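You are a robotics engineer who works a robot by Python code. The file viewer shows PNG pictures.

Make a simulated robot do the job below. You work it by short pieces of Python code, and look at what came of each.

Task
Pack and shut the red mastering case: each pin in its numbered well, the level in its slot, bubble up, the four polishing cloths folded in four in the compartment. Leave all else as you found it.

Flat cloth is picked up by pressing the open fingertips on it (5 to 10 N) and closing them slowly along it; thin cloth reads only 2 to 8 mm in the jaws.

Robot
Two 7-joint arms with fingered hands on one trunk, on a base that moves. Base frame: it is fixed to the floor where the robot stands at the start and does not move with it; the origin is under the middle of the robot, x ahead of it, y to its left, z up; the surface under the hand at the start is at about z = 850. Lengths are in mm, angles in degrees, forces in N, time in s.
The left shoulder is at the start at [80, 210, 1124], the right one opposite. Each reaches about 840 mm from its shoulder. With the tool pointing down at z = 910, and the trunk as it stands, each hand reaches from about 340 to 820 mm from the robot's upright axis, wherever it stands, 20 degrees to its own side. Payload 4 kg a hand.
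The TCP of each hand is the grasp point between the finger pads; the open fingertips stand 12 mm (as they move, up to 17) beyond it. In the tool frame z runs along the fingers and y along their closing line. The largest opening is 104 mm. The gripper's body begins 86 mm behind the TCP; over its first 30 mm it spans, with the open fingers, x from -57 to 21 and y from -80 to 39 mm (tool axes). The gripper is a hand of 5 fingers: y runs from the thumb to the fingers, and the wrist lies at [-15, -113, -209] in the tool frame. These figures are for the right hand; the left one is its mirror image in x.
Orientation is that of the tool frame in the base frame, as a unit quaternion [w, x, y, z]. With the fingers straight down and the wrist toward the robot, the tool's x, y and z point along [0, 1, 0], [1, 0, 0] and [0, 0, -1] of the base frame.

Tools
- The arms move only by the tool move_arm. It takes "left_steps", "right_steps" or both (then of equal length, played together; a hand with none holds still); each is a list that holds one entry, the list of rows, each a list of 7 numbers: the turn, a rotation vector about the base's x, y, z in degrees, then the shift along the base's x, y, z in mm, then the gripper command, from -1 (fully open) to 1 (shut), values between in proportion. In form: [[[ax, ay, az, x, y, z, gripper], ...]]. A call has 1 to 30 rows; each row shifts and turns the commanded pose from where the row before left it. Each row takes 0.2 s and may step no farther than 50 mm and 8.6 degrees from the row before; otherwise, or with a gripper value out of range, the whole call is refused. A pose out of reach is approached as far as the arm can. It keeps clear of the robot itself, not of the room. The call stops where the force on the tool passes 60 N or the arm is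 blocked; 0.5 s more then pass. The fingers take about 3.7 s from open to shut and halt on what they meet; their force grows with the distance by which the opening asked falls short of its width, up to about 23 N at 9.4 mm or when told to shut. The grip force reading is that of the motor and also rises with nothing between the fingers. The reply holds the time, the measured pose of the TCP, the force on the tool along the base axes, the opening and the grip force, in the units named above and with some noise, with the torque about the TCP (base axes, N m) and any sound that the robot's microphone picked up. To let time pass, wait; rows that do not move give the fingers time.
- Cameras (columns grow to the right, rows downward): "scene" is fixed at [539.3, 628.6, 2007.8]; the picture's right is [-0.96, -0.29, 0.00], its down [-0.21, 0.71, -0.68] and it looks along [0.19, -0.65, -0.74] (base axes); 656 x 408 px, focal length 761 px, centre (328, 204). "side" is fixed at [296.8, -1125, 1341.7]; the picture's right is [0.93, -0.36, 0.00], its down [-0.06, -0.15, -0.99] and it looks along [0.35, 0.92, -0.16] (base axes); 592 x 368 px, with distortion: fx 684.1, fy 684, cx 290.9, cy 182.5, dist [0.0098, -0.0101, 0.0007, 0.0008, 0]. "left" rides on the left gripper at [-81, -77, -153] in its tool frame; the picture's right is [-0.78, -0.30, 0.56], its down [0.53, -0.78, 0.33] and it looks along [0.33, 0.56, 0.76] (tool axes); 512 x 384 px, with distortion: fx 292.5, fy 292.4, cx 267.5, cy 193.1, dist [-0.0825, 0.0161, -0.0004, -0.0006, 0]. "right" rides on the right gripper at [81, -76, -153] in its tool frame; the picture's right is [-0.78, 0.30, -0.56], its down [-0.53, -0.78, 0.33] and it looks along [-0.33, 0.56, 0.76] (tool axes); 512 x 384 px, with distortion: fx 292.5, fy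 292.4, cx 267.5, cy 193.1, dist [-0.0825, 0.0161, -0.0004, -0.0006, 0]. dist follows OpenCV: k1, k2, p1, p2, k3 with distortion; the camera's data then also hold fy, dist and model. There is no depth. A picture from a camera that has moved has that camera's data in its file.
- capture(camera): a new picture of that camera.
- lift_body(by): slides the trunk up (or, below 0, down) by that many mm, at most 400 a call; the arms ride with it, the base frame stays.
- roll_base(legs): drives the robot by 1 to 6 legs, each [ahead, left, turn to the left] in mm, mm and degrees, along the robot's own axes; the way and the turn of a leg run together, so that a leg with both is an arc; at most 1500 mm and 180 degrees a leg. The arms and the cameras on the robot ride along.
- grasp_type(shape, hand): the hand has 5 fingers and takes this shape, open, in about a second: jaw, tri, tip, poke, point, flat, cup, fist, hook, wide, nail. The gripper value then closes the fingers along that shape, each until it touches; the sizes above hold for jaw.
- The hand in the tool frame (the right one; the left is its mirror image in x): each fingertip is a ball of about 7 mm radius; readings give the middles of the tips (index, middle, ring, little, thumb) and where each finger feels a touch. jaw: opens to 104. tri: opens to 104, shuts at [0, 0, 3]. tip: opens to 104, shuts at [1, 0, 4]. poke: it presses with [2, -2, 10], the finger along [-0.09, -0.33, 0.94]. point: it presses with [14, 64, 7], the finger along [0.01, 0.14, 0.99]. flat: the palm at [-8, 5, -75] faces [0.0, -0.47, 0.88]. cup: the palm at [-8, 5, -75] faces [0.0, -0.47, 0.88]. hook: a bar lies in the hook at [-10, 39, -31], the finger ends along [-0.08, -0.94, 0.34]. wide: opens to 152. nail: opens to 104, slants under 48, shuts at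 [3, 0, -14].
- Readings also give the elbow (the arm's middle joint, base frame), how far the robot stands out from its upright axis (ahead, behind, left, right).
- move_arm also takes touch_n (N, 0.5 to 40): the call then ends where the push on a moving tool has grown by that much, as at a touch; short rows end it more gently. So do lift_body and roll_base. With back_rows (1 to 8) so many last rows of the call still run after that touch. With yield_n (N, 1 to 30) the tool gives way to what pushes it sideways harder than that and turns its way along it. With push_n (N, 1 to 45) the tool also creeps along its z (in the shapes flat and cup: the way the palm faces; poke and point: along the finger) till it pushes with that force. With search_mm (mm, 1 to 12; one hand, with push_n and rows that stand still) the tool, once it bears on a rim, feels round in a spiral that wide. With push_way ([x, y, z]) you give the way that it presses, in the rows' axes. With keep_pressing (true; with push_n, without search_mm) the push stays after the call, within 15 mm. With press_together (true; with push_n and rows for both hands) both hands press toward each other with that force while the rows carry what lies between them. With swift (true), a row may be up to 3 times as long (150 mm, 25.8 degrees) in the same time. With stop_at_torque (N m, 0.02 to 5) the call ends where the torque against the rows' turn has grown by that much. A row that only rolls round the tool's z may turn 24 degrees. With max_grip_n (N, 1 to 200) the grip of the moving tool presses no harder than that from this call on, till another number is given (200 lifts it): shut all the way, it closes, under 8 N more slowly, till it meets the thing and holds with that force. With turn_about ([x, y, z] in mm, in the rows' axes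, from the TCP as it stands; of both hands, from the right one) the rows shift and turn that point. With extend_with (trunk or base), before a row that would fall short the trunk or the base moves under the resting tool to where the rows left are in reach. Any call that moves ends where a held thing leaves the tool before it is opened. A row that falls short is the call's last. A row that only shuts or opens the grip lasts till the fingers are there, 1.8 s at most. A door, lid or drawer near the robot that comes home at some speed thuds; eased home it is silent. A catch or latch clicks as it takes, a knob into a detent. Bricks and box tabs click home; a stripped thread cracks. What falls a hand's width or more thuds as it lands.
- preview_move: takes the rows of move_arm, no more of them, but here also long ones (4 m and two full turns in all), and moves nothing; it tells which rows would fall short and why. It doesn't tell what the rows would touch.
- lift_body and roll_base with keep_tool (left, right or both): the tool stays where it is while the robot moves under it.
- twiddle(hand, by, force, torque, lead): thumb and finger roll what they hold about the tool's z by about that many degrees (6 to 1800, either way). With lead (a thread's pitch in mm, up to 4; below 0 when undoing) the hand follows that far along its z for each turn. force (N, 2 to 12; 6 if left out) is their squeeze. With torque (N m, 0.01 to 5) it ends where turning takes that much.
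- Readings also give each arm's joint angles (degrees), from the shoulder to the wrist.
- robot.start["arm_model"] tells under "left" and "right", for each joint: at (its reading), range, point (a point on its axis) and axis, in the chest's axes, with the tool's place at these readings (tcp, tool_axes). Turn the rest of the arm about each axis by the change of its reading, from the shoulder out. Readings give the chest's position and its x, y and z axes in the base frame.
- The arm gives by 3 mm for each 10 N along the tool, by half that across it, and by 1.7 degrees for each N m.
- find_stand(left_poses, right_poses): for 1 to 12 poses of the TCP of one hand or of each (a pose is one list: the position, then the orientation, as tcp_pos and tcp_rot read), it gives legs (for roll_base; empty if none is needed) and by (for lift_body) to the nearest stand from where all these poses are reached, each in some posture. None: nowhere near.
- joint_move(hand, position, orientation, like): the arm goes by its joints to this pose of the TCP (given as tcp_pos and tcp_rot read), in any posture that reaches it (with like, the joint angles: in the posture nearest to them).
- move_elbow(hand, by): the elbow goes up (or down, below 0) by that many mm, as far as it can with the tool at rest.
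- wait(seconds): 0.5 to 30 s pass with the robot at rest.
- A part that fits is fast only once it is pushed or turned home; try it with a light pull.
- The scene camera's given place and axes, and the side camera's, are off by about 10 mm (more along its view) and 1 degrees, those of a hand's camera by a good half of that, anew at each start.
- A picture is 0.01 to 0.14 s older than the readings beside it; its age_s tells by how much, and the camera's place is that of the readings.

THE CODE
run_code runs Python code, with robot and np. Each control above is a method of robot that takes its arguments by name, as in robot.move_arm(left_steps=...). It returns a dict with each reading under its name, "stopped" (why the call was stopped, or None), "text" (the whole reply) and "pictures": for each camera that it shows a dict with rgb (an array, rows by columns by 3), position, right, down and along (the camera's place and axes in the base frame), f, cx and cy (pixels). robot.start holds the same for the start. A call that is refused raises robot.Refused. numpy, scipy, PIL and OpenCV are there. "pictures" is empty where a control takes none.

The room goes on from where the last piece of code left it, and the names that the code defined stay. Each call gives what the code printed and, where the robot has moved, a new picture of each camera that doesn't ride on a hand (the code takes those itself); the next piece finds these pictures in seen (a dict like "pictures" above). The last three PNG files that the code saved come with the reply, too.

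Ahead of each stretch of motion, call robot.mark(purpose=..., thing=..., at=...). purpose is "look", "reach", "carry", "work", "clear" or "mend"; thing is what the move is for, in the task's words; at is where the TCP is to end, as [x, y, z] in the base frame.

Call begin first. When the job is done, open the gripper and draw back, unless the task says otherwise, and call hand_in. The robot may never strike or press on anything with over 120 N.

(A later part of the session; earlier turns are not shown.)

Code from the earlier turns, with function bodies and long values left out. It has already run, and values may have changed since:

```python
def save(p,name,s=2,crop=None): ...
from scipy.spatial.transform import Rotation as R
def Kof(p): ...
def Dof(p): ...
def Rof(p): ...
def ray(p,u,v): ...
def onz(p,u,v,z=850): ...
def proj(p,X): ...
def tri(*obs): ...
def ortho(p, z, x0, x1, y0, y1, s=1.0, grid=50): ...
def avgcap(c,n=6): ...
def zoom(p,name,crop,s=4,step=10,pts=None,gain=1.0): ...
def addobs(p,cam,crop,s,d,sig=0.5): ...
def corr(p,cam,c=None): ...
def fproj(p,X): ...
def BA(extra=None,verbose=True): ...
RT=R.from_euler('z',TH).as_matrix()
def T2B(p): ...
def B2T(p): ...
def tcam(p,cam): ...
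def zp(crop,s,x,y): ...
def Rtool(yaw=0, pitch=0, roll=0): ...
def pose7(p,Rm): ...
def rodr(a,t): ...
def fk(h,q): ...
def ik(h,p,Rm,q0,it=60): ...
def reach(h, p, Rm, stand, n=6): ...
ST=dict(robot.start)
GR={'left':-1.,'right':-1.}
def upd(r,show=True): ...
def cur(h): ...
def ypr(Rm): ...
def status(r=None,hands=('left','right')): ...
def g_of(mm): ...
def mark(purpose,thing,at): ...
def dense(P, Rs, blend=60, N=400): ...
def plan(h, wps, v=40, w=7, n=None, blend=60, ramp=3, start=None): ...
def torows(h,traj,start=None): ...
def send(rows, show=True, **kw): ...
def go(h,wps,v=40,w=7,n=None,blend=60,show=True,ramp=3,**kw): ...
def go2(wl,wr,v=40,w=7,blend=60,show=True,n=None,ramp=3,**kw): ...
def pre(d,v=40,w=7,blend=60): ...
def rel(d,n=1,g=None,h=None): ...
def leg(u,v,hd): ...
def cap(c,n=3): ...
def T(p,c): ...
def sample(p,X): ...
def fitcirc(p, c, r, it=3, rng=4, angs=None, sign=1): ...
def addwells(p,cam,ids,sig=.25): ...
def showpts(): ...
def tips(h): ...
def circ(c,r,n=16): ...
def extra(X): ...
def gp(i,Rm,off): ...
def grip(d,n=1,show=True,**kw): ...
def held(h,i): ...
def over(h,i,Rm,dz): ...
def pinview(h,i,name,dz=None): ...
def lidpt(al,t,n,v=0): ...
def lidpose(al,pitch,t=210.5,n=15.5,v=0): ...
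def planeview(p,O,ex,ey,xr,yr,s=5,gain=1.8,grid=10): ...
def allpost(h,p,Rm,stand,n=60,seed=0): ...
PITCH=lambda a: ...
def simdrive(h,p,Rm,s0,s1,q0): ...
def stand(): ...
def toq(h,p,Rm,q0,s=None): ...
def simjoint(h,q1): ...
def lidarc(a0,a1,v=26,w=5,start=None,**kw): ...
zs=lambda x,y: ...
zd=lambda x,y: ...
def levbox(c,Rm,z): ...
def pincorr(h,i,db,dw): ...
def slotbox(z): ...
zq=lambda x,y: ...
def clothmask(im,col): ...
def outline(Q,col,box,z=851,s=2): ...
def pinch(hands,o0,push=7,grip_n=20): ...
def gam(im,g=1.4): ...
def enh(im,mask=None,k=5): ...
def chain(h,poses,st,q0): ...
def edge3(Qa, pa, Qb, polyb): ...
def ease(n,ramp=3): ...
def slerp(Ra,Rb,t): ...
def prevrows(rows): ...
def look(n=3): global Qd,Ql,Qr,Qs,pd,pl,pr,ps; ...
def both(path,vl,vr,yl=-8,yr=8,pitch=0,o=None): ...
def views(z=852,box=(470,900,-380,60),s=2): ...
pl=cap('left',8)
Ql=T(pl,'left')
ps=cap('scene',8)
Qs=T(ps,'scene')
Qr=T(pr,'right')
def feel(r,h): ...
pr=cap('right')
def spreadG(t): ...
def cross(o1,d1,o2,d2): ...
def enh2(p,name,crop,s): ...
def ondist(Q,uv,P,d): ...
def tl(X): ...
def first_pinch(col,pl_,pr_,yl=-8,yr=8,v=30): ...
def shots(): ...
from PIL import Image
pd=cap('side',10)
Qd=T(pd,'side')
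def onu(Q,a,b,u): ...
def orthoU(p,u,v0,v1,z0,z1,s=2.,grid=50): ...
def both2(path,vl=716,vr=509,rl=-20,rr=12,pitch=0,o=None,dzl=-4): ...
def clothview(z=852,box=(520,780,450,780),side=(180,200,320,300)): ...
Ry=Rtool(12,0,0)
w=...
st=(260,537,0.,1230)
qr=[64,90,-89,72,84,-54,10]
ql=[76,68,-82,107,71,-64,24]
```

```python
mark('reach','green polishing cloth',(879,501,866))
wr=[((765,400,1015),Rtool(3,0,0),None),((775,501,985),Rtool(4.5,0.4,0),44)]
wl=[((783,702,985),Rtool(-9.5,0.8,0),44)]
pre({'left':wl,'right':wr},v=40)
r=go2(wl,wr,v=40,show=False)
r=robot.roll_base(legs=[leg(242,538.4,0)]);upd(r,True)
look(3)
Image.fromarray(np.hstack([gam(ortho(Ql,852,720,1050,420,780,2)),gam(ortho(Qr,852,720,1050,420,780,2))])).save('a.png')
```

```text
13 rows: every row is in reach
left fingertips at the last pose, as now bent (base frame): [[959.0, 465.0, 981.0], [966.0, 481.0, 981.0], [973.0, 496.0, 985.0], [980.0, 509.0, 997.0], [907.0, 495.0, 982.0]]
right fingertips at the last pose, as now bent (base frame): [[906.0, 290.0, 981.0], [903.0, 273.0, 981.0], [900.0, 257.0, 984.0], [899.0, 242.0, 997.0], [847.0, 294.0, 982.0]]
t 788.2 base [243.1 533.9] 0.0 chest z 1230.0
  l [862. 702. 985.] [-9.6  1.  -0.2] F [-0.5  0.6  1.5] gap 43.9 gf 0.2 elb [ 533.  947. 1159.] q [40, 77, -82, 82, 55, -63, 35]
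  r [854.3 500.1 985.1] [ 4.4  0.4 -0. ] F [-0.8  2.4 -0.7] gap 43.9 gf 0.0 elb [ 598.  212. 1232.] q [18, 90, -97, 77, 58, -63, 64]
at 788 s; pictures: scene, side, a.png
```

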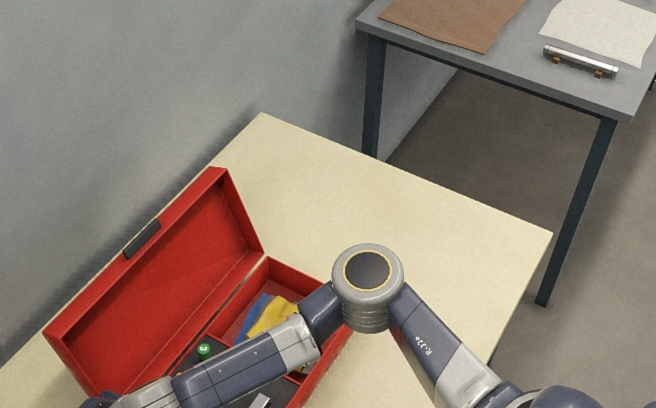

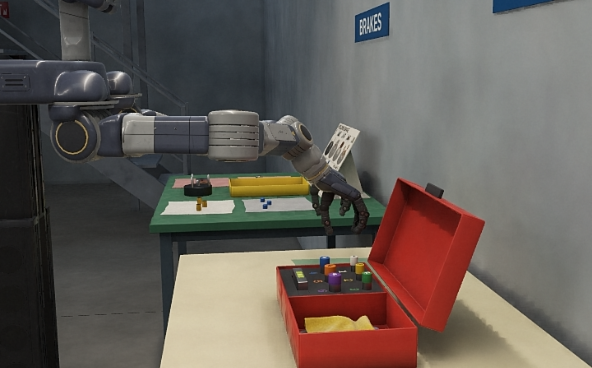

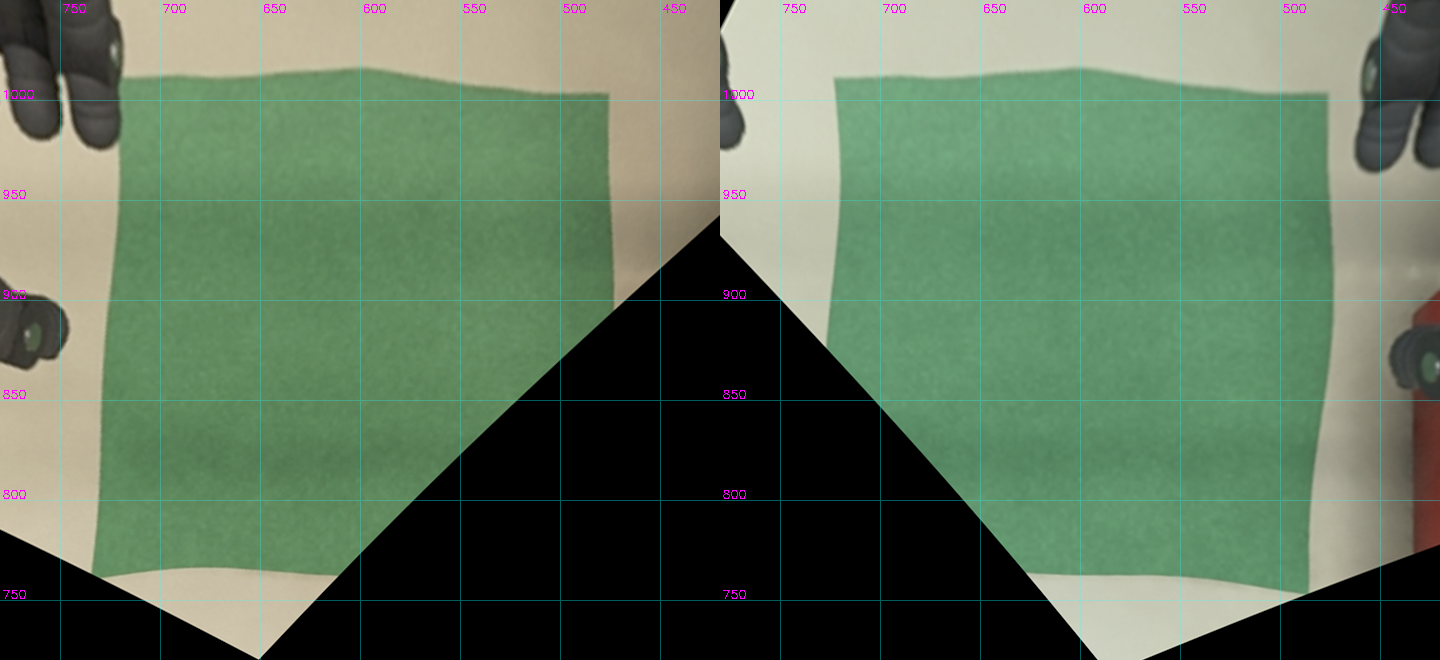

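```python
wl=[((886,702,915),Rtool(-9.5,0.8,0),None),((888,702,864),Rtool(-9.5,0.8,0),None)]
wr=[((877,501,915),Rtool(4.5,0.45,0),None),((879,501,864),Rtool(4.5,0.45,0),None)]
r=go2(wl,wr,v=30,blend=20,show=False)
if not r['stopped']:
    mark('work','green polishing cloth',(879,501,860))
    gs=[GR['right']]*6+[g_of(o) for o in (40,36,32)]
    r=send({h:[[0]*6+[g] for g in gs] for h in ('left','right')},push_n=8,max_grip_n=15)
    feel(r,'left');feel(r,'right')
look(3)
Image.fromarray(np.hstack([gam(ortho(Ql,852,720,1050,420,780,2)),gam(ortho(Qr,852,720,1050,420,780,2))])).save('a.png')
Image.fromarray(np.hstack([pl['rgb'],pr['rgb']])).resize((1536,576),Image.LANCZOS).save('c.png')
```

```text
> left_touch: [-, -, -, -, [-4.1, -27.3, 12.0]]
  > right_touch: [-, -, -, -, [3.7, -28.8, 11.7]]
  > left joints allow a turn about the tool's z of: [70.0, -100.0]
  > right joints allow a turn about the tool's z of: [70.0, -30.0]
t 793.9 base [243.  533.9] 0.0 chest z 1230.6
  l [889.1 700.7 862. ] [-9.7  1.1 -0.3] F [ 0.7 -0.7 10. ] gap 33.8 gf 0.1 elb [ 534.  914. 1102.] q [34, 65, -87, 66, 47, -48, 32]
  r [881.  501.6 862. ] [4.5 0.6 0.1] F [ 1.7 -0.4  8.5] gap 35.9 gf 6.4 elb [ 600.  242. 1161.] q [13, 76, -103, 61, 48, -50, 64]
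  tips [[-5.8, 22.5, 4.3], [10.9, 22.5, 3.8], [27.7, 23.0, 0.0], [43.7, 24.9, -12.3], [-0.5, -24.8, 1.8]] touch [None, None, None, None, [-4.1, -27.3, 12.0]] torque(tool) [ 0.2  0.1 -0. ] mean F [-0.54, 0.09, 7.04]
  tips [[6.0, 25.2, 4.0], [-10.6, 24.2, 4.4], [-27.4, 23.3, 0.6], [-42.4, 24.7, -12.4], [0.1, -24.3, 3.3]] touch [None, None, None, None, [3.7, -28.8, 11.7]] torque(tool) [0.1 0.1 0.1] mean F [1.07, -0.41, 7.38]
at 794 s; pictures: scene, side, a.png, c.png
```

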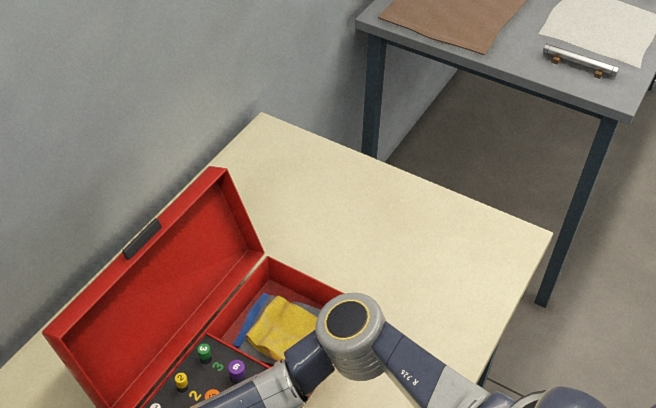

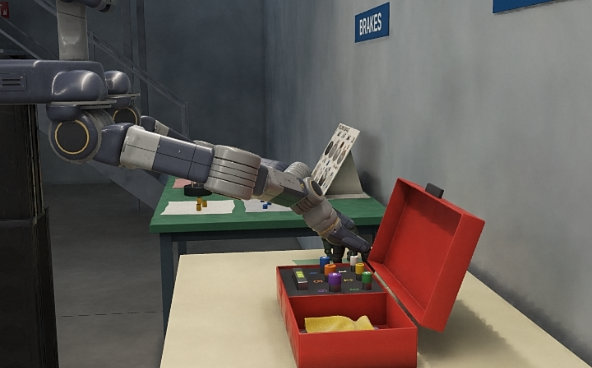

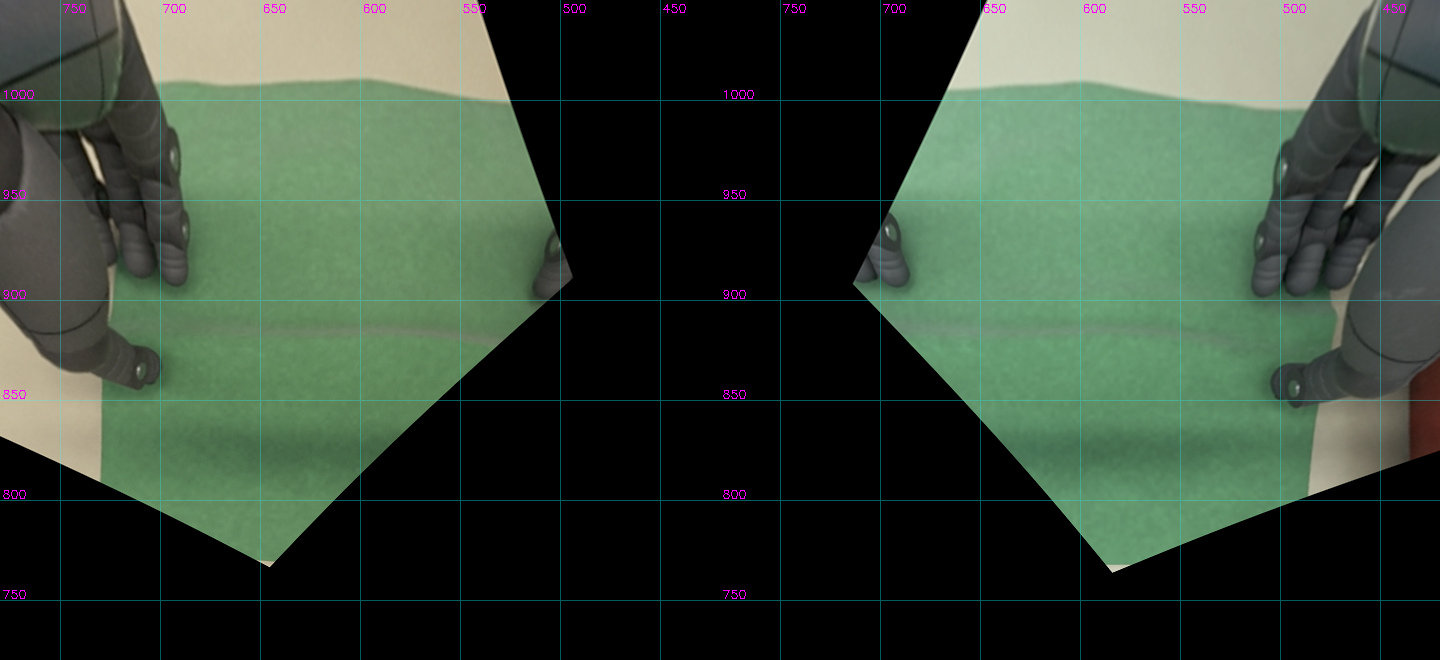

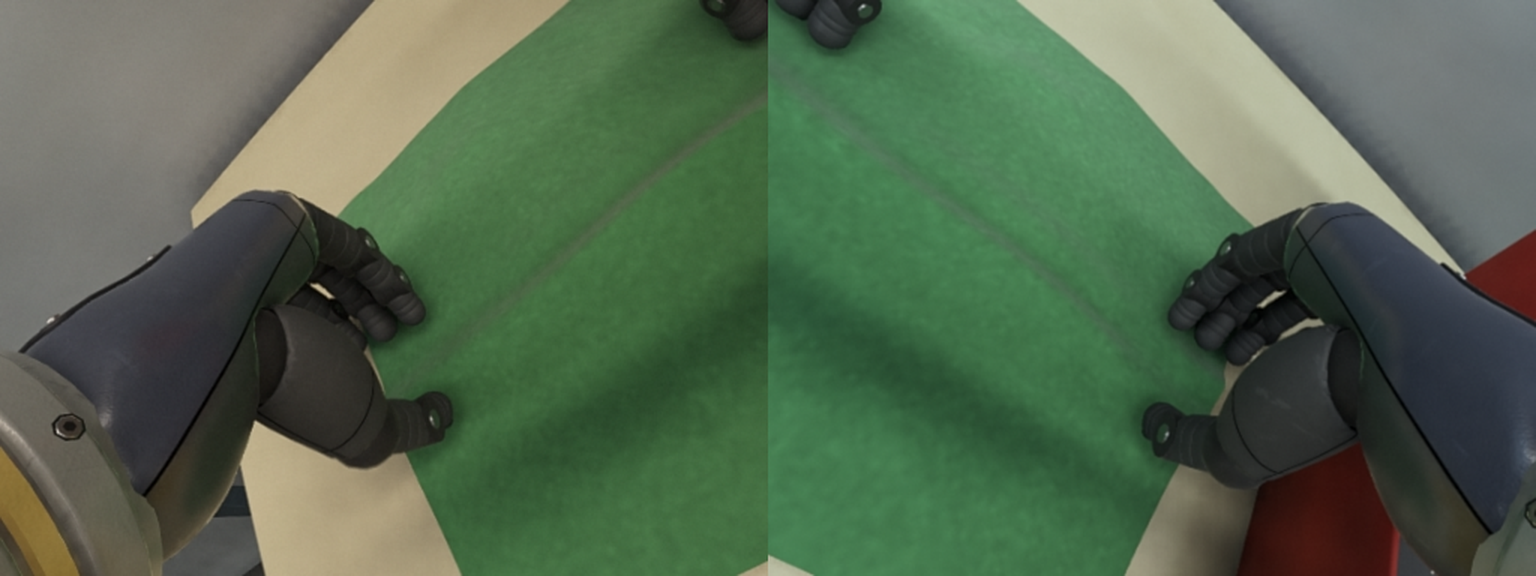

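```python
ax=RT@cur('left')[1][:,0]
R0=cur('left')[1]
test=R.from_rotvec(np.radians(0.35)*cur('left')[1][:,0]).as_matrix()@R0
print(ypr(R0),ypr(test))
sgn=1 if ypr(test)[1]<ypr(R0)[1] else -1
rot=[float(a) for a in sgn*0.35*ax]
rows_l=[rot+[0,0,0,GR['left']]]+[[0]*6+[GR['left']]]+[[0]*6+[g_of(o)] for o in (28,24,20)]
rows_r=[[0]*6+[GR['right']]]*2+[[0]*6+[g_of(o)] for o in (28,24,20)]
r=send({'left':rows_l,'right':rows_r},push_n=8,max_grip_n=15)
feel(r,'left');feel(r,'right')
look(3)
Image.fromarray(np.hstack([gam(ortho(Ql,852,720,1050,420,780,2)),gam(ortho(Qr,852,720,1050,420,780,2))])).save('a.png')
Image.fromarray(np.hstack([pl['rgb'],pr['rgb']])).resize((1536,576),Image.LANCZOS).save('c.png')
```

```text
[-9.7  1.1 -0.3] [-9.7  0.8 -0.3]
  > left_touch: [-, -, -, -, [-4.4, -20.9, 11.9]]
  > right_touch: [-, -, -, -, [3.6, -10.6, 11.0]]
  > left joints allow a turn about the tool's z of: [70.0, -100.0]
  > right joints allow a turn about the tool's z of: [70.0, -30.0]
t 797.7 base [243.  533.9] 0.0 chest z 1230.6
  l [888.3 701.2 862.3] [-9.8  0.8  0. ] F [ 1.6 -1.   8.6] gap 19.3 gf 0.0 elb [ 534.  913. 1103.] q [34, 65, -87, 66, 47, -48, 32]
  r [880.7 501.8 860.9] [4.5 1.  0.1] F [0.4 1.  9.9] gap 15.6 gf 1.1 elb [ 599.  242. 1159.] q [13, 75, -103, 61, 47, -50, 65]
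  tips [[-5.9, 17.3, 3.6], [10.6, 16.7, 4.0], [28.3, 17.4, 0.5], [43.5, 18.6, -12.8], [0.1, -17.4, 3.5]] touch [None, None, None, None, [-4.4, -20.9, 11.9]] torque(tool) [ 0.3 -0.  -0. ] mean F [0.23, -0.82, 8.32]
  tips [[4.6, 11.3, 3.0], [-10.6, 15.1, 3.7], [-26.2, 10.7, 1.1], [-42.0, 13.0, -11.7], [1.9, -8.7, 1.3]] touch [None, None, None, None, [3.6, -10.6, 11.0]] torque(tool) [ 0.  -0.1  0.2] mean F [1.29, 0.39, 7.99]
at 798 s; pictures: scene, side, a.png, c.png
```

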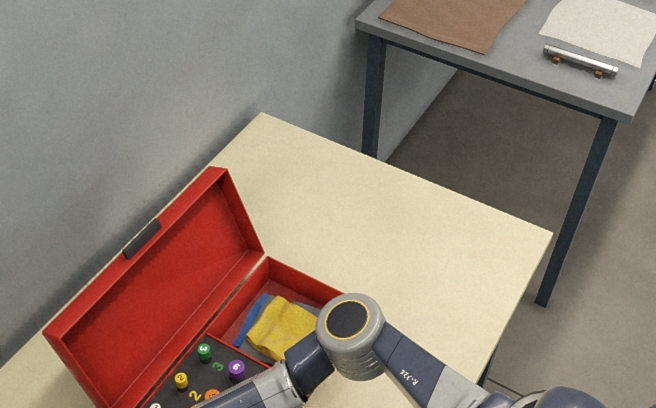

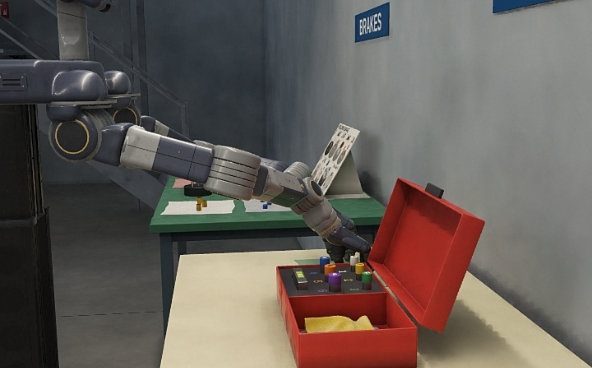

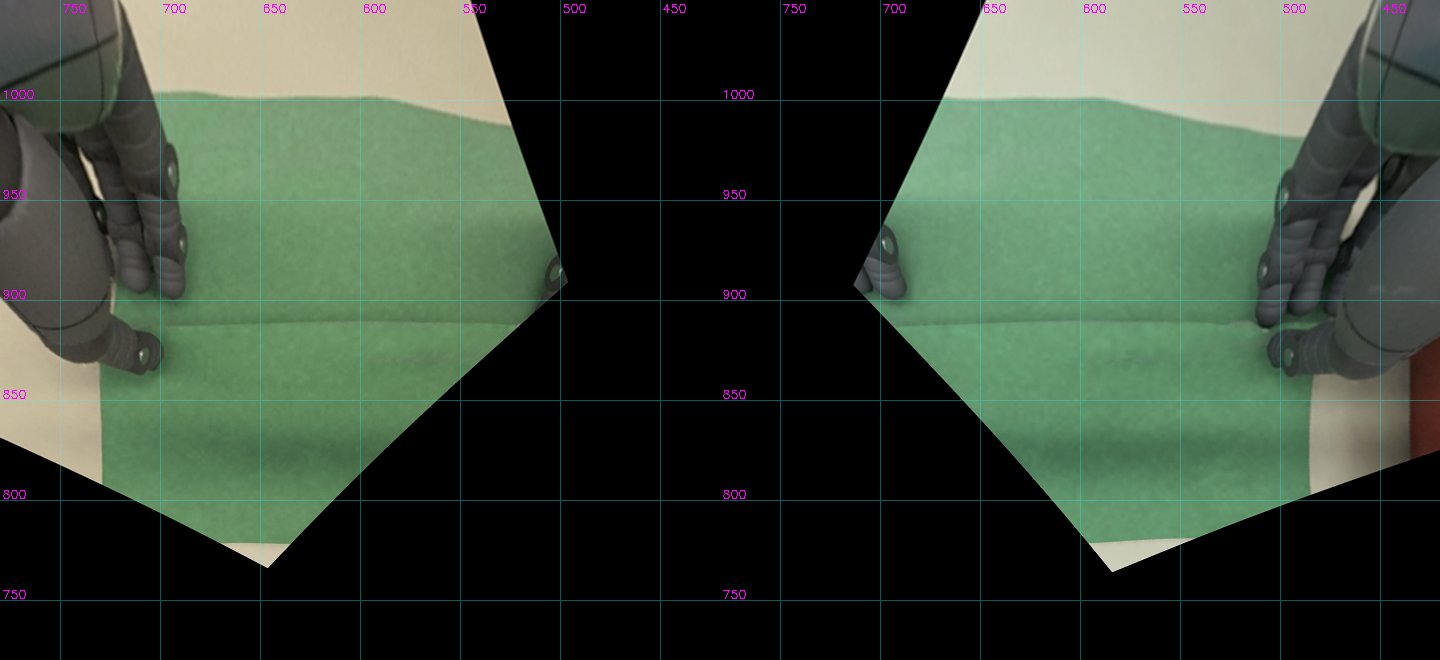

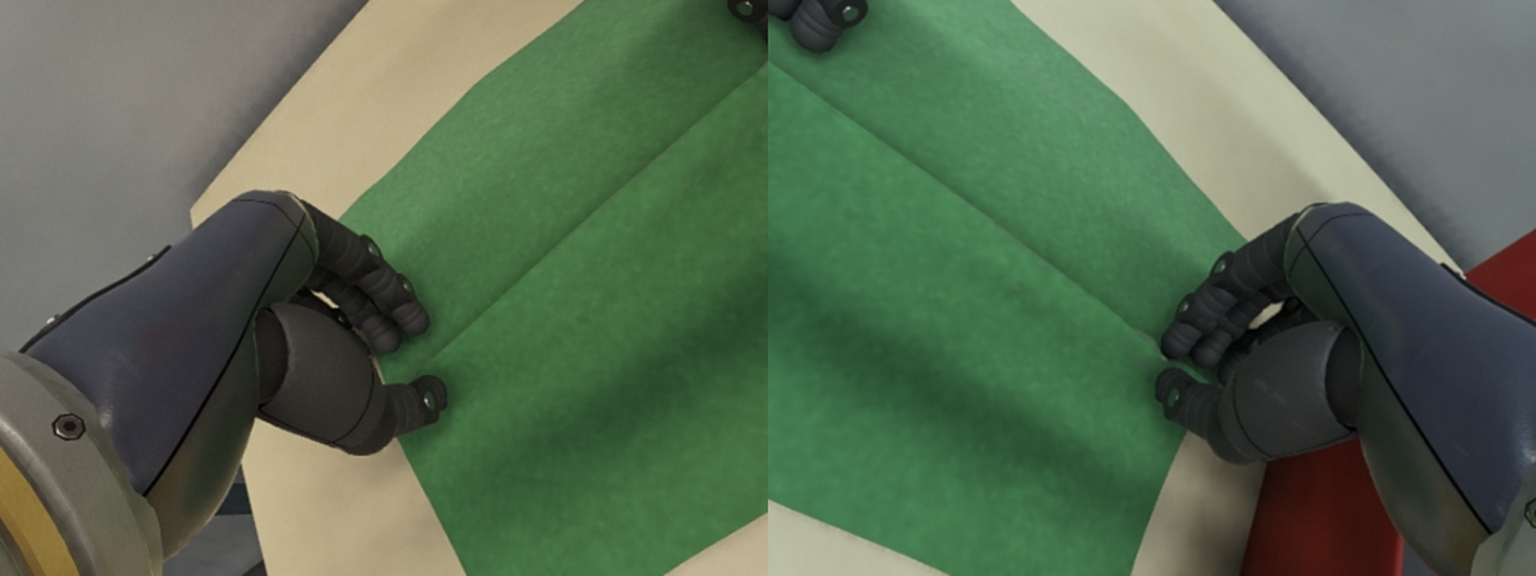

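```python
gs=[g_of(o) for o in (16,12,8)]+[1.]*3
r=send({h:[[0]*6+[g] for g in gs] for h in ('left','right')},push_n=8,max_grip_n=15)
feel(r,'left');feel(r,'right')
if not r['stopped']:
    mark('work','green polishing cloth',(879,501,905))
    r=go2([((888,702,905),Rtool(-9.5,0,0),None)],[((880,501,905),Rtool(4.5,0,0),None)],v=16)
look(3)
Image.fromarray(np.hstack([gam(ortho(Ql,852,720,1050,420,780,2)),gam(ortho(Qr,852,720,1050,420,780,2))])).save('a.png')
Image.fromarray(np.hstack([pl['rgb'],pr['rgb']])).resize((1536,576),Image.LANCZOS).save('c.png')
```

```text
> left joints allow a turn about the tool's z of: [70.0, -100.0]
  > right joints allow a turn about the tool's z of: [70.0, -30.0]
t 800.4 base [243.  533.9] 0.0 chest z 1230.6
  l [889.  701.1 860.9] [-9.7  1.1 -0.2] F [0.7 1.5 9.9] gap 3.2 gf 14.4 elb [ 533.  913. 1101.] q [34, 65, -87, 66, 46, -48, 32]
  r [880.1 501.5 861.1] [4.5 1.  0.1] F [0.9 0.6 9. ] gap 9.0 gf 15.1 elb [ 600.  241. 1159.] q [13, 75, -103, 61, 47, -50, 65]
  tips [[-6.4, 6.8, 2.5], [11.0, 6.1, 2.2], [27.5, 3.9, -0.3], [42.1, 5.7, -11.3], [-0.7, -0.1, 0.2]] touch None torque(tool) [-0.3 -0.4  0.1] mean F [0.48, -0.06, 7.83]
  tips [[5.4, 9.6, 3.9], [-10.8, 10.9, 2.5], [-26.8, 7.2, 0.9], [-43.1, 8.9, -11.8], [0.8, -5.0, 0.8]] touch None torque(tool) [0.  0.  0.1] mean F [0.85, 0.63, 8.0]
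STOPPED: stopped in row 4 (left hand): the held thing left the tool; the commanded pose is now the measured one
  > left joints allow a turn about the tool's z of: [80.0, -100.0]
  > right joints allow a turn about the tool's z of: [70.0, -90.0]
  > stopped in row 4 (left hand): the held thing left the tool; the commanded pose is now the measured one
t 801.5 base [242.9 533.9] 0.0 chest z 1230.5
  l [887.1 703.3 884.6] [-9.2 -0.   0.2] F [-1.2  1.4  1.7] gap 0.0 gf 6.8 elb [ 536.  918. 1112.] q [35, 67, -86, 68, 48, -53, 32]
  r [878.4 500.9 884.1] [ 4.5  0.  -0.3] F [ 1.2 -1.9  0.2] gap 7.8 gf 14.8 elb [ 601.  236. 1171.] q [14, 78, -101, 64, 49, -53, 63]
at 802 s; pictures: scene, side, a.png, c.png
```

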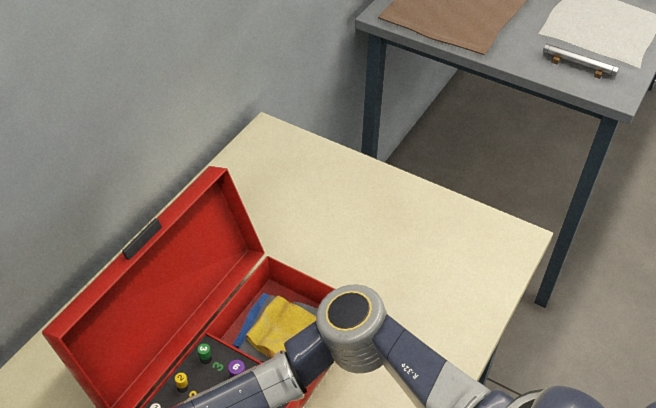

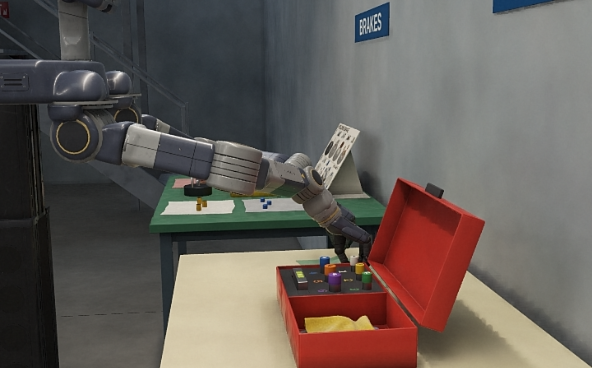

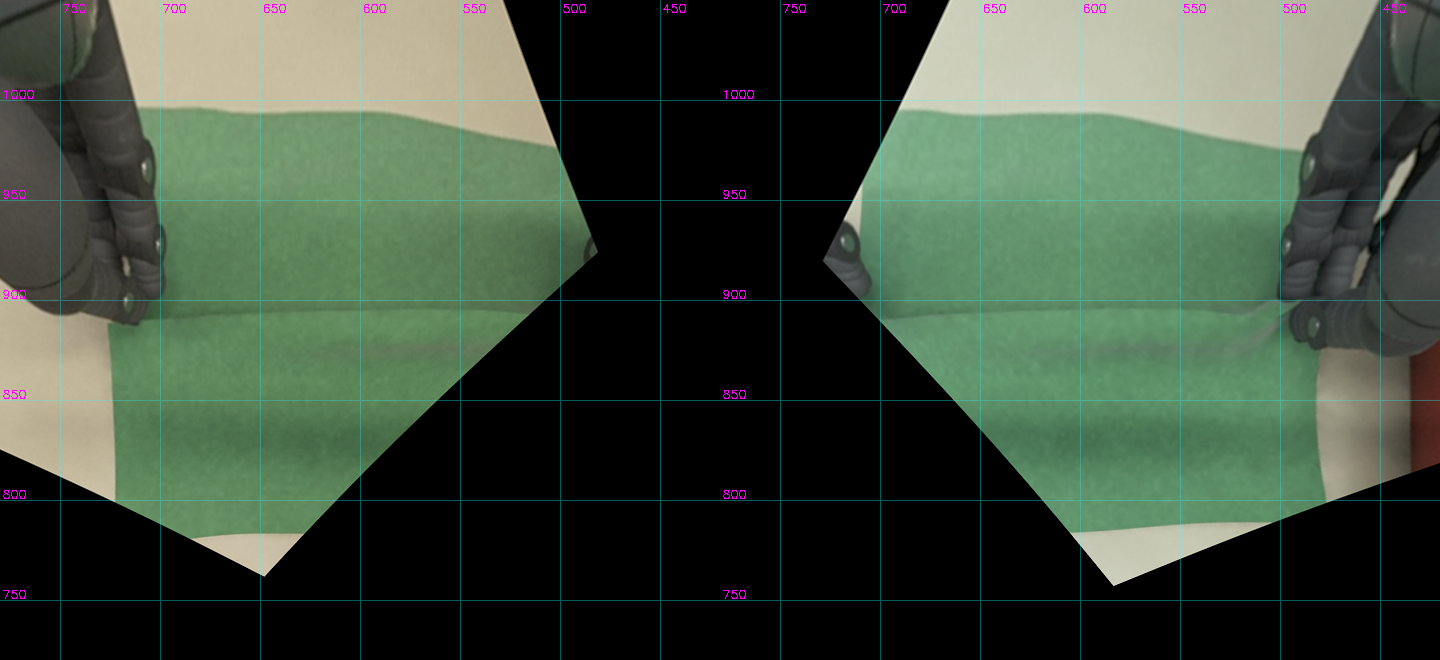

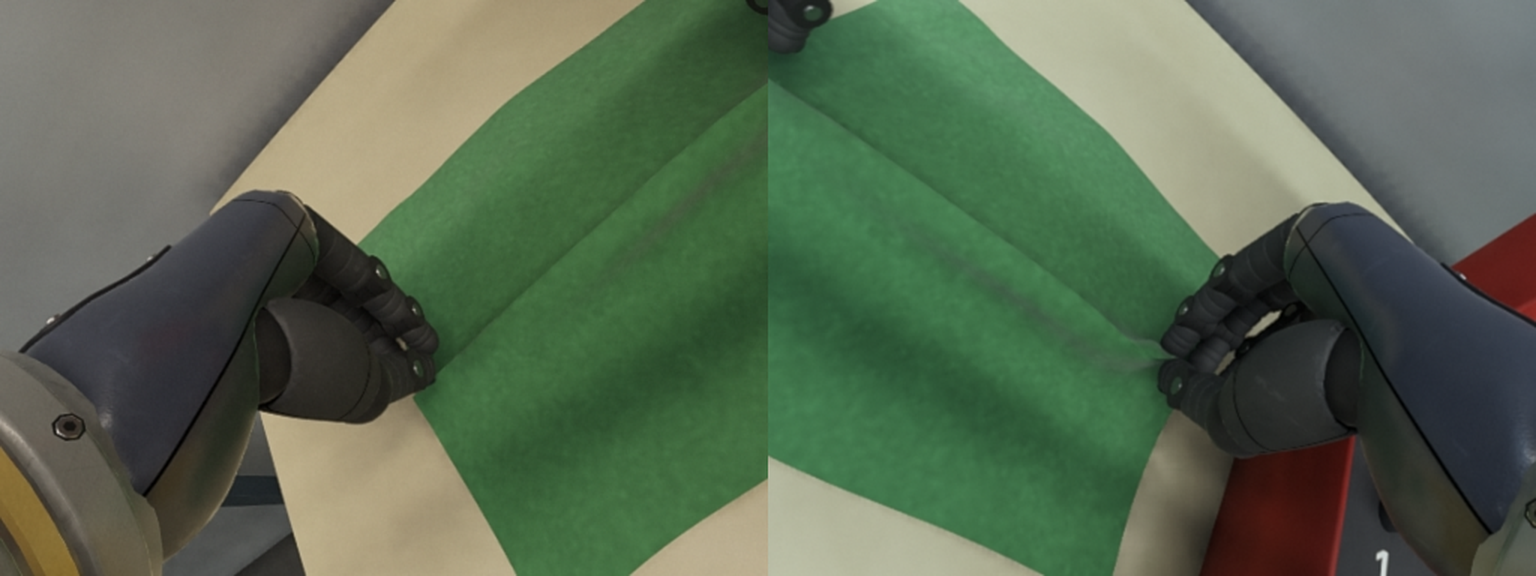

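```python
look(8)
zoom(pl,'a.png',(220,130,420,330),5,gain=1.6)
zoom(pr,'b.png',(0,0,200,180),5,gain=1.4)
zoom(pd,'c.png',(280,225,390,290),10,gain=1.5)
print(Ql['position'],Qr['position'])
print(proj(Qd,np.array([[885,700,852.],[885,700,875],[885,600,852],[885,600,875]])))
```

```text
[ 795.3  640.  1040.7] [ 794.8  580.1 1035.3]
[[338.6 259.7]
 [338.6 251.2]
 [345.8 270.5]
 [345.8 261.5]]
at 802 s; pictures: a.png, b.png, c.png
```

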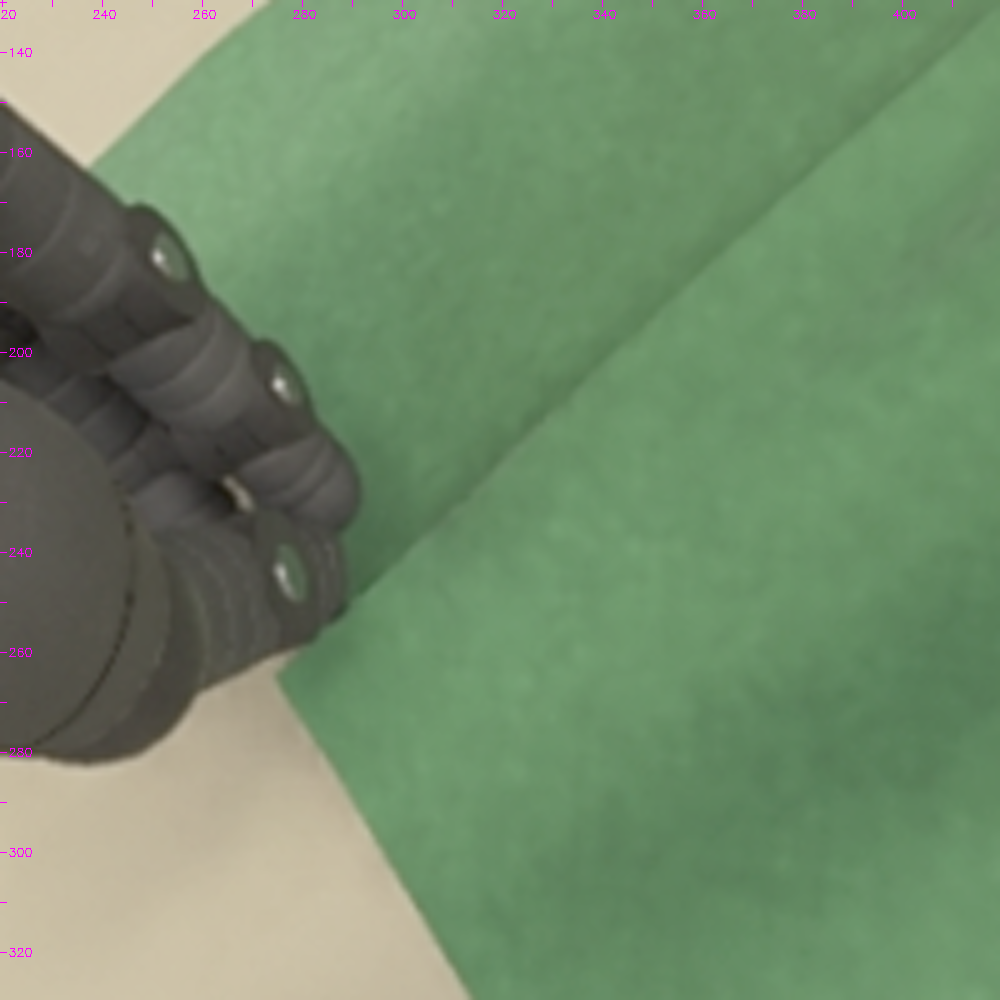

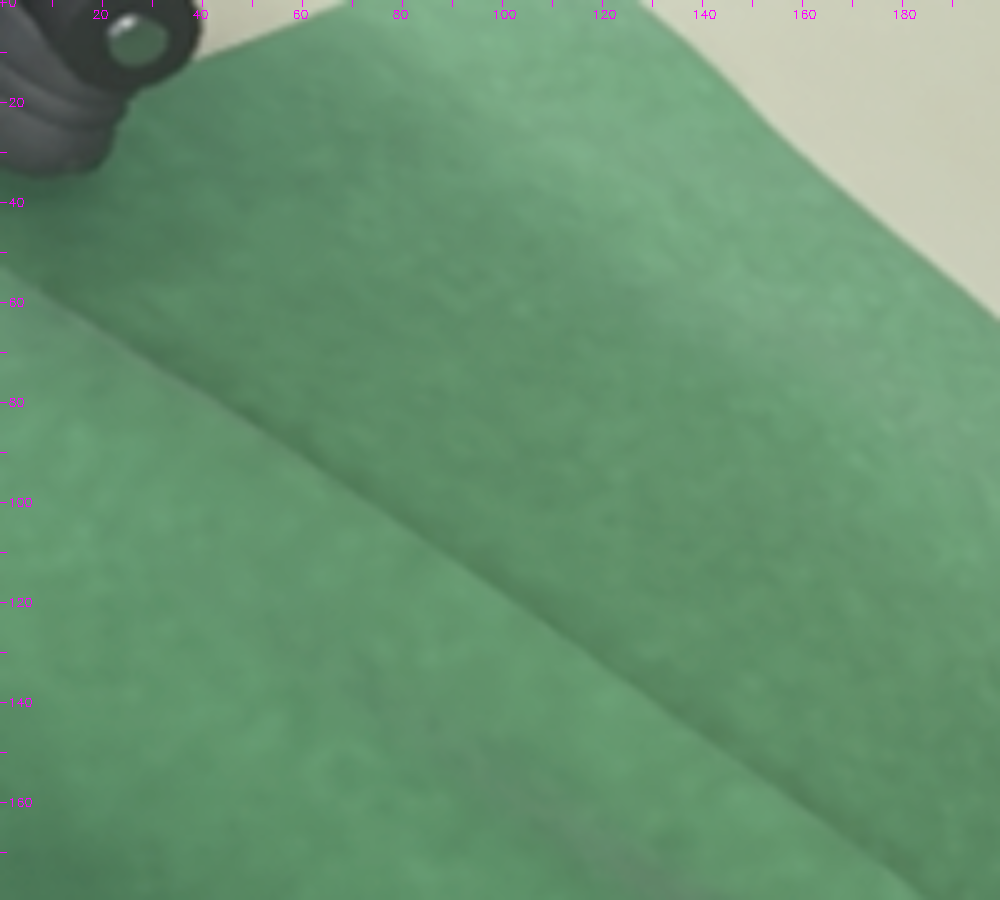

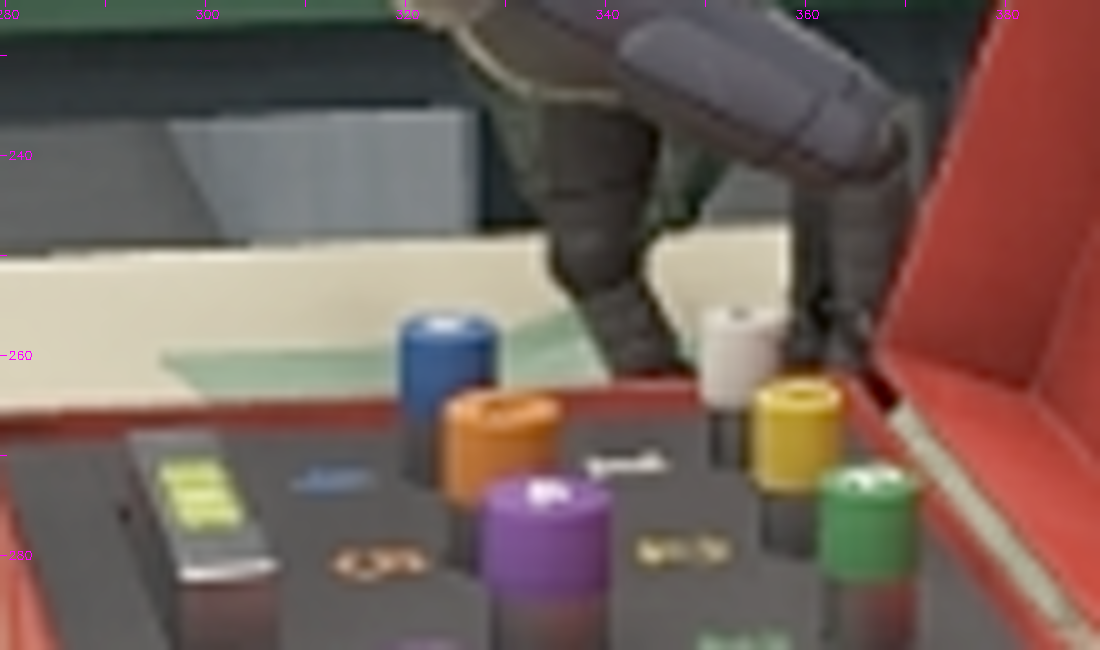

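```python
mark('mend','green polishing cloth',(885,690,862))
w=[((886,694,880),Rtool(-12,0.5,0),36),((885,690,864),Rtool(-12,0.5,0),36)]
r=send({'left':[[0]*6+[g_of(36)]]},show=False)
r=go('left',w,v=14,blend=8,show=False)
if not r['stopped']:
    gs=[GR['left']]*6+[g_of(o) for o in (32,28,24,20)]
    r=send({'left':[[0]*6+[g] for g in gs]},push_n=9,max_grip_n=20)
    feel(r,'left')
look(3)
Image.fromarray(np.hstack([gam(ortho(Ql,852,720,1050,420,780,2)),gam(ortho(Qr,852,720,1050,420,780,2))])).save('a.png')
zoom(pl,'b.png',(220,130,420,330),5,gain=1.6)
```

```text
> left joints allow a turn about the tool's z of: [70.0, -100.0]
t 807.6 base [243.  533.9] 0.0 chest z 1230.6
  l [886.4 689.3 860.9] [-11.9   1.   -0.1] F [ 1.8 -0.5  9.9] gap 20.0 gf 2.9 elb [ 534.  910. 1097.] q [34, 64, -86, 66, 46, -48, 30]
  r [878.5 500.8 884.1] [ 4.4 -0.  -0.4] F [ 1.8 -1.4  0.2] gap 5.8 gf 15.0 elb [ 601.  237. 1170.] q [14, 78, -101, 64, 50, -53, 63]
  tips [[-6.0, 13.0, 3.4], [11.1, 17.9, 3.2], [27.6, 13.6, 0.2], [41.2, 15.3, -11.5], [-1.0, -10.6, 1.5]] touch None torque(tool) [-0.1  0.  -0. ] mean F [0.64, -0.04, 7.55]
at 808 s; pictures: scene, side, a.png, b.png
```

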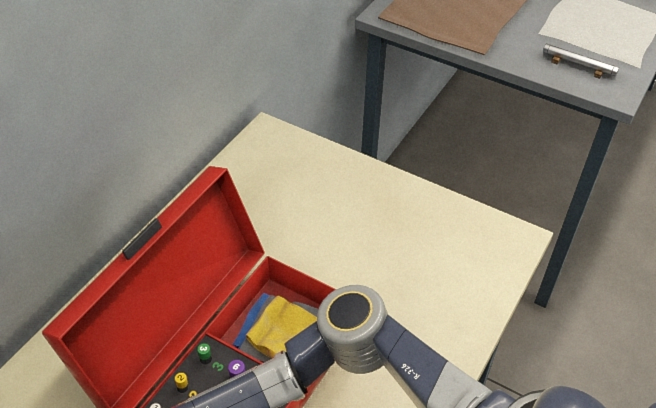

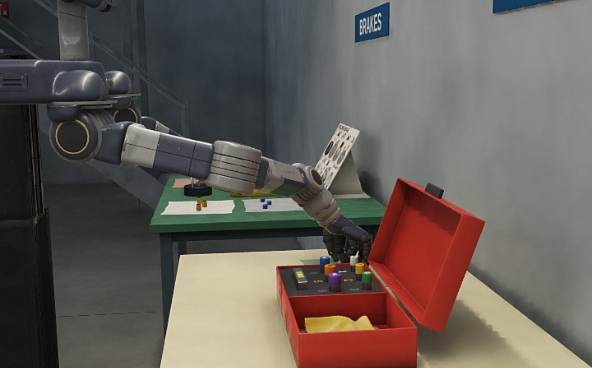

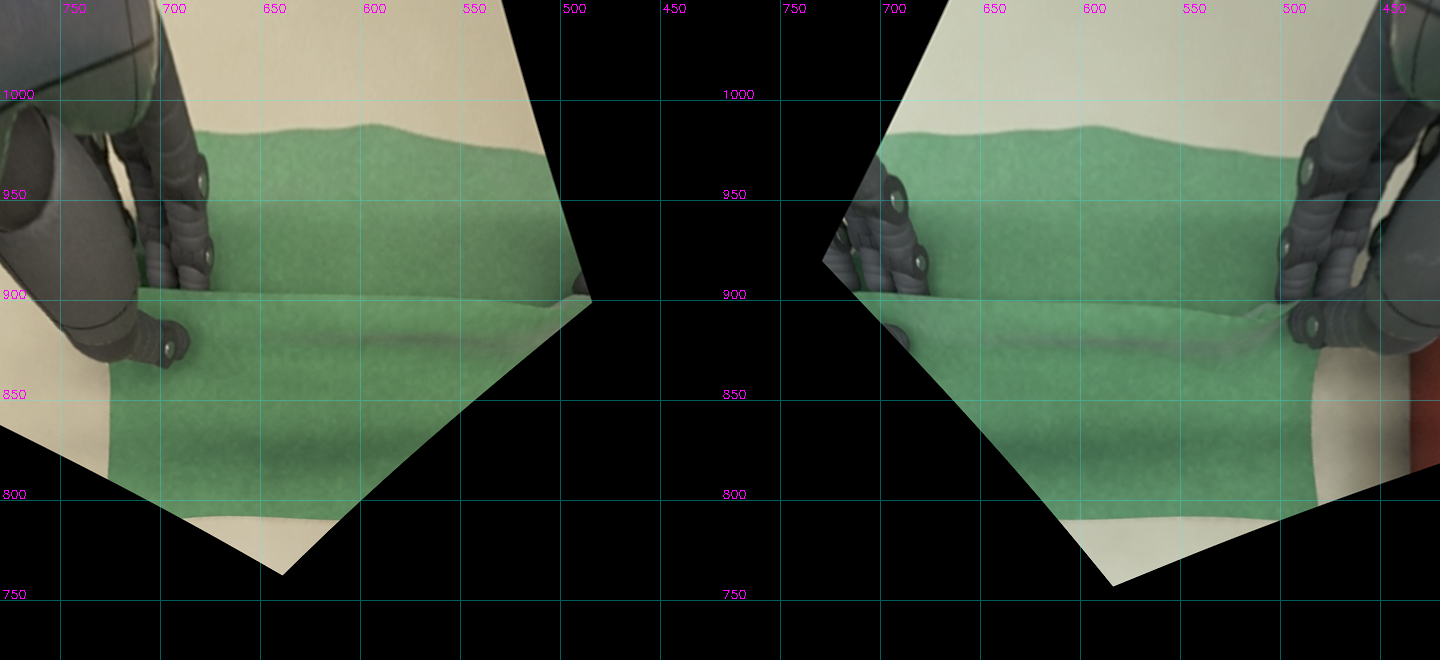

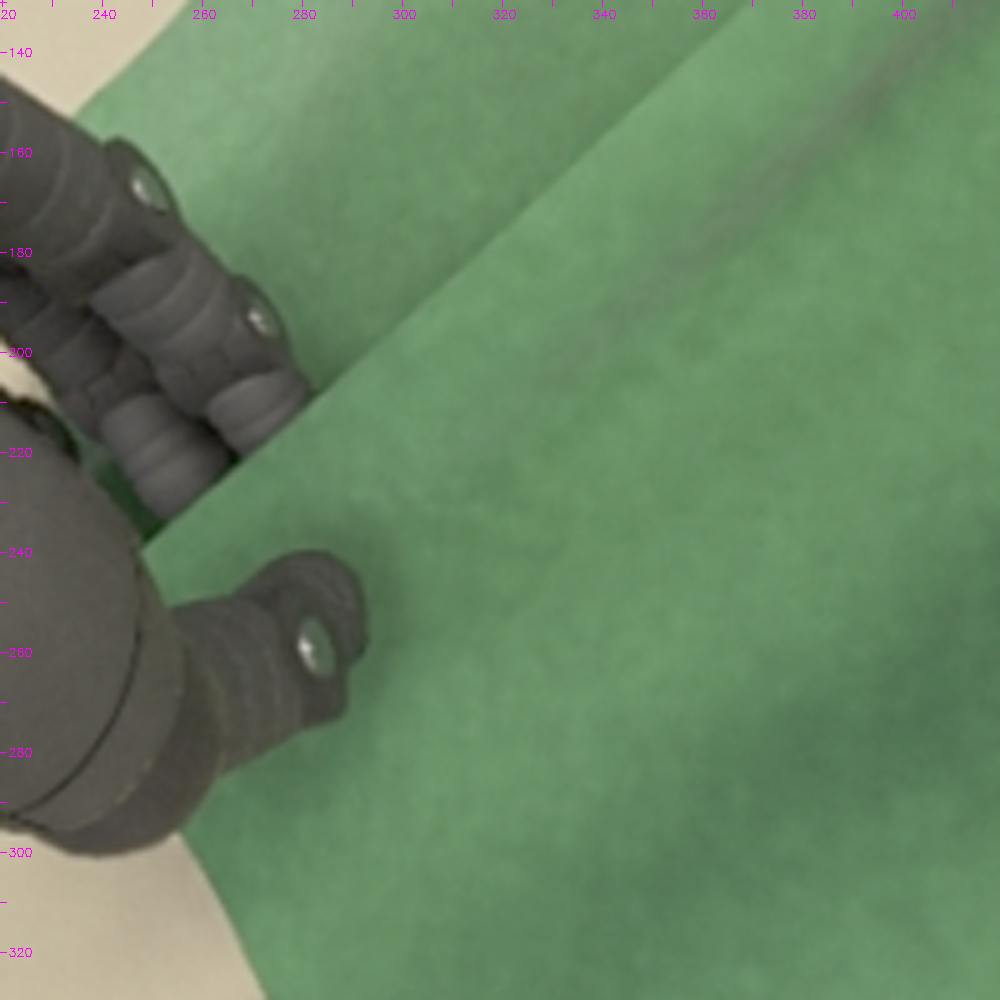

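```python
gs=[g_of(o) for o in (16,12,8)]+[1.]*3
r=send({'left':[[0]*6+[g] for g in gs]},push_n=8,max_grip_n=18)
feel(r,'left')
if not r['stopped']:
    mark('work','green polishing cloth',(879,501,920))
    r=go2([((886,690,920),Rtool(-12,0,0),None)],[((879,501,920),Rtool(4.5,0,0),None)],v=16)
look(3)
Image.fromarray(np.hstack([gam(ortho(Ql,852,720,1050,420,780,2)),gam(ortho(Qr,852,720,1050,420,780,2))])).save('a.png')
Image.fromarray(np.hstack([pl['rgb'],pr['rgb']])).resize((1536,576),Image.LANCZOS).save('c.png')
```

```text
> left joints allow a turn about the tool's z of: [70.0, -100.0]
t 809.2 base [242.8 534. ] 0.0 chest z 1230.6
  l [885.2 689.3 860.5] [-11.9   0.9  -0.1] F [-0.7  0.7  8.8] gap 10.8 gf 17.8 elb [ 534.  910. 1097.] q [34, 64, -86, 67, 46, -48, 30]
  r [878.3 500.9 884.4] [ 4.4 -0.  -0.4] F [ 1.9 -1.3  0.8] gap 5.8 gf 14.9 elb [ 601.  237. 1170.] q [14, 78, -101, 64, 50, -53, 63]
  tips [[-6.2, 11.3, 2.9], [11.2, 10.3, 2.0], [27.0, 9.4, 0.2], [42.8, 11.2, -11.9], [0.0, -2.0, -0.2]] touch None torque(tool) [-0.2 -0.2  0.1] mean F [0.29, 0.46, 7.85]
  > left joints allow a turn about the tool's z of: [80.0, -110.0]
  > right joints allow a turn about the tool's z of: [80.0, -90.0]
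t 811.2 base [243.  533.9] 0.0 chest z 1230.6
  l [885.3 690.9 915.7] [-11.9  -0.2  -0. ] F [-1.  -0.1  0.9] gap 9.7 gf 18.0 elb [ 541.  918. 1123.] q [34, 69, -83, 71, 51, -56, 29]
  r [879.2 500.9 919.7] [4.4 0.1 0.3] F [ 1.   0.7 -0.2] gap 5.8 gf 14.5 elb [ 601.  229. 1185.] q [15, 81, -98, 67, 52, -57, 61]
at 811 s; pictures: scene, side, a.png, c.png
```

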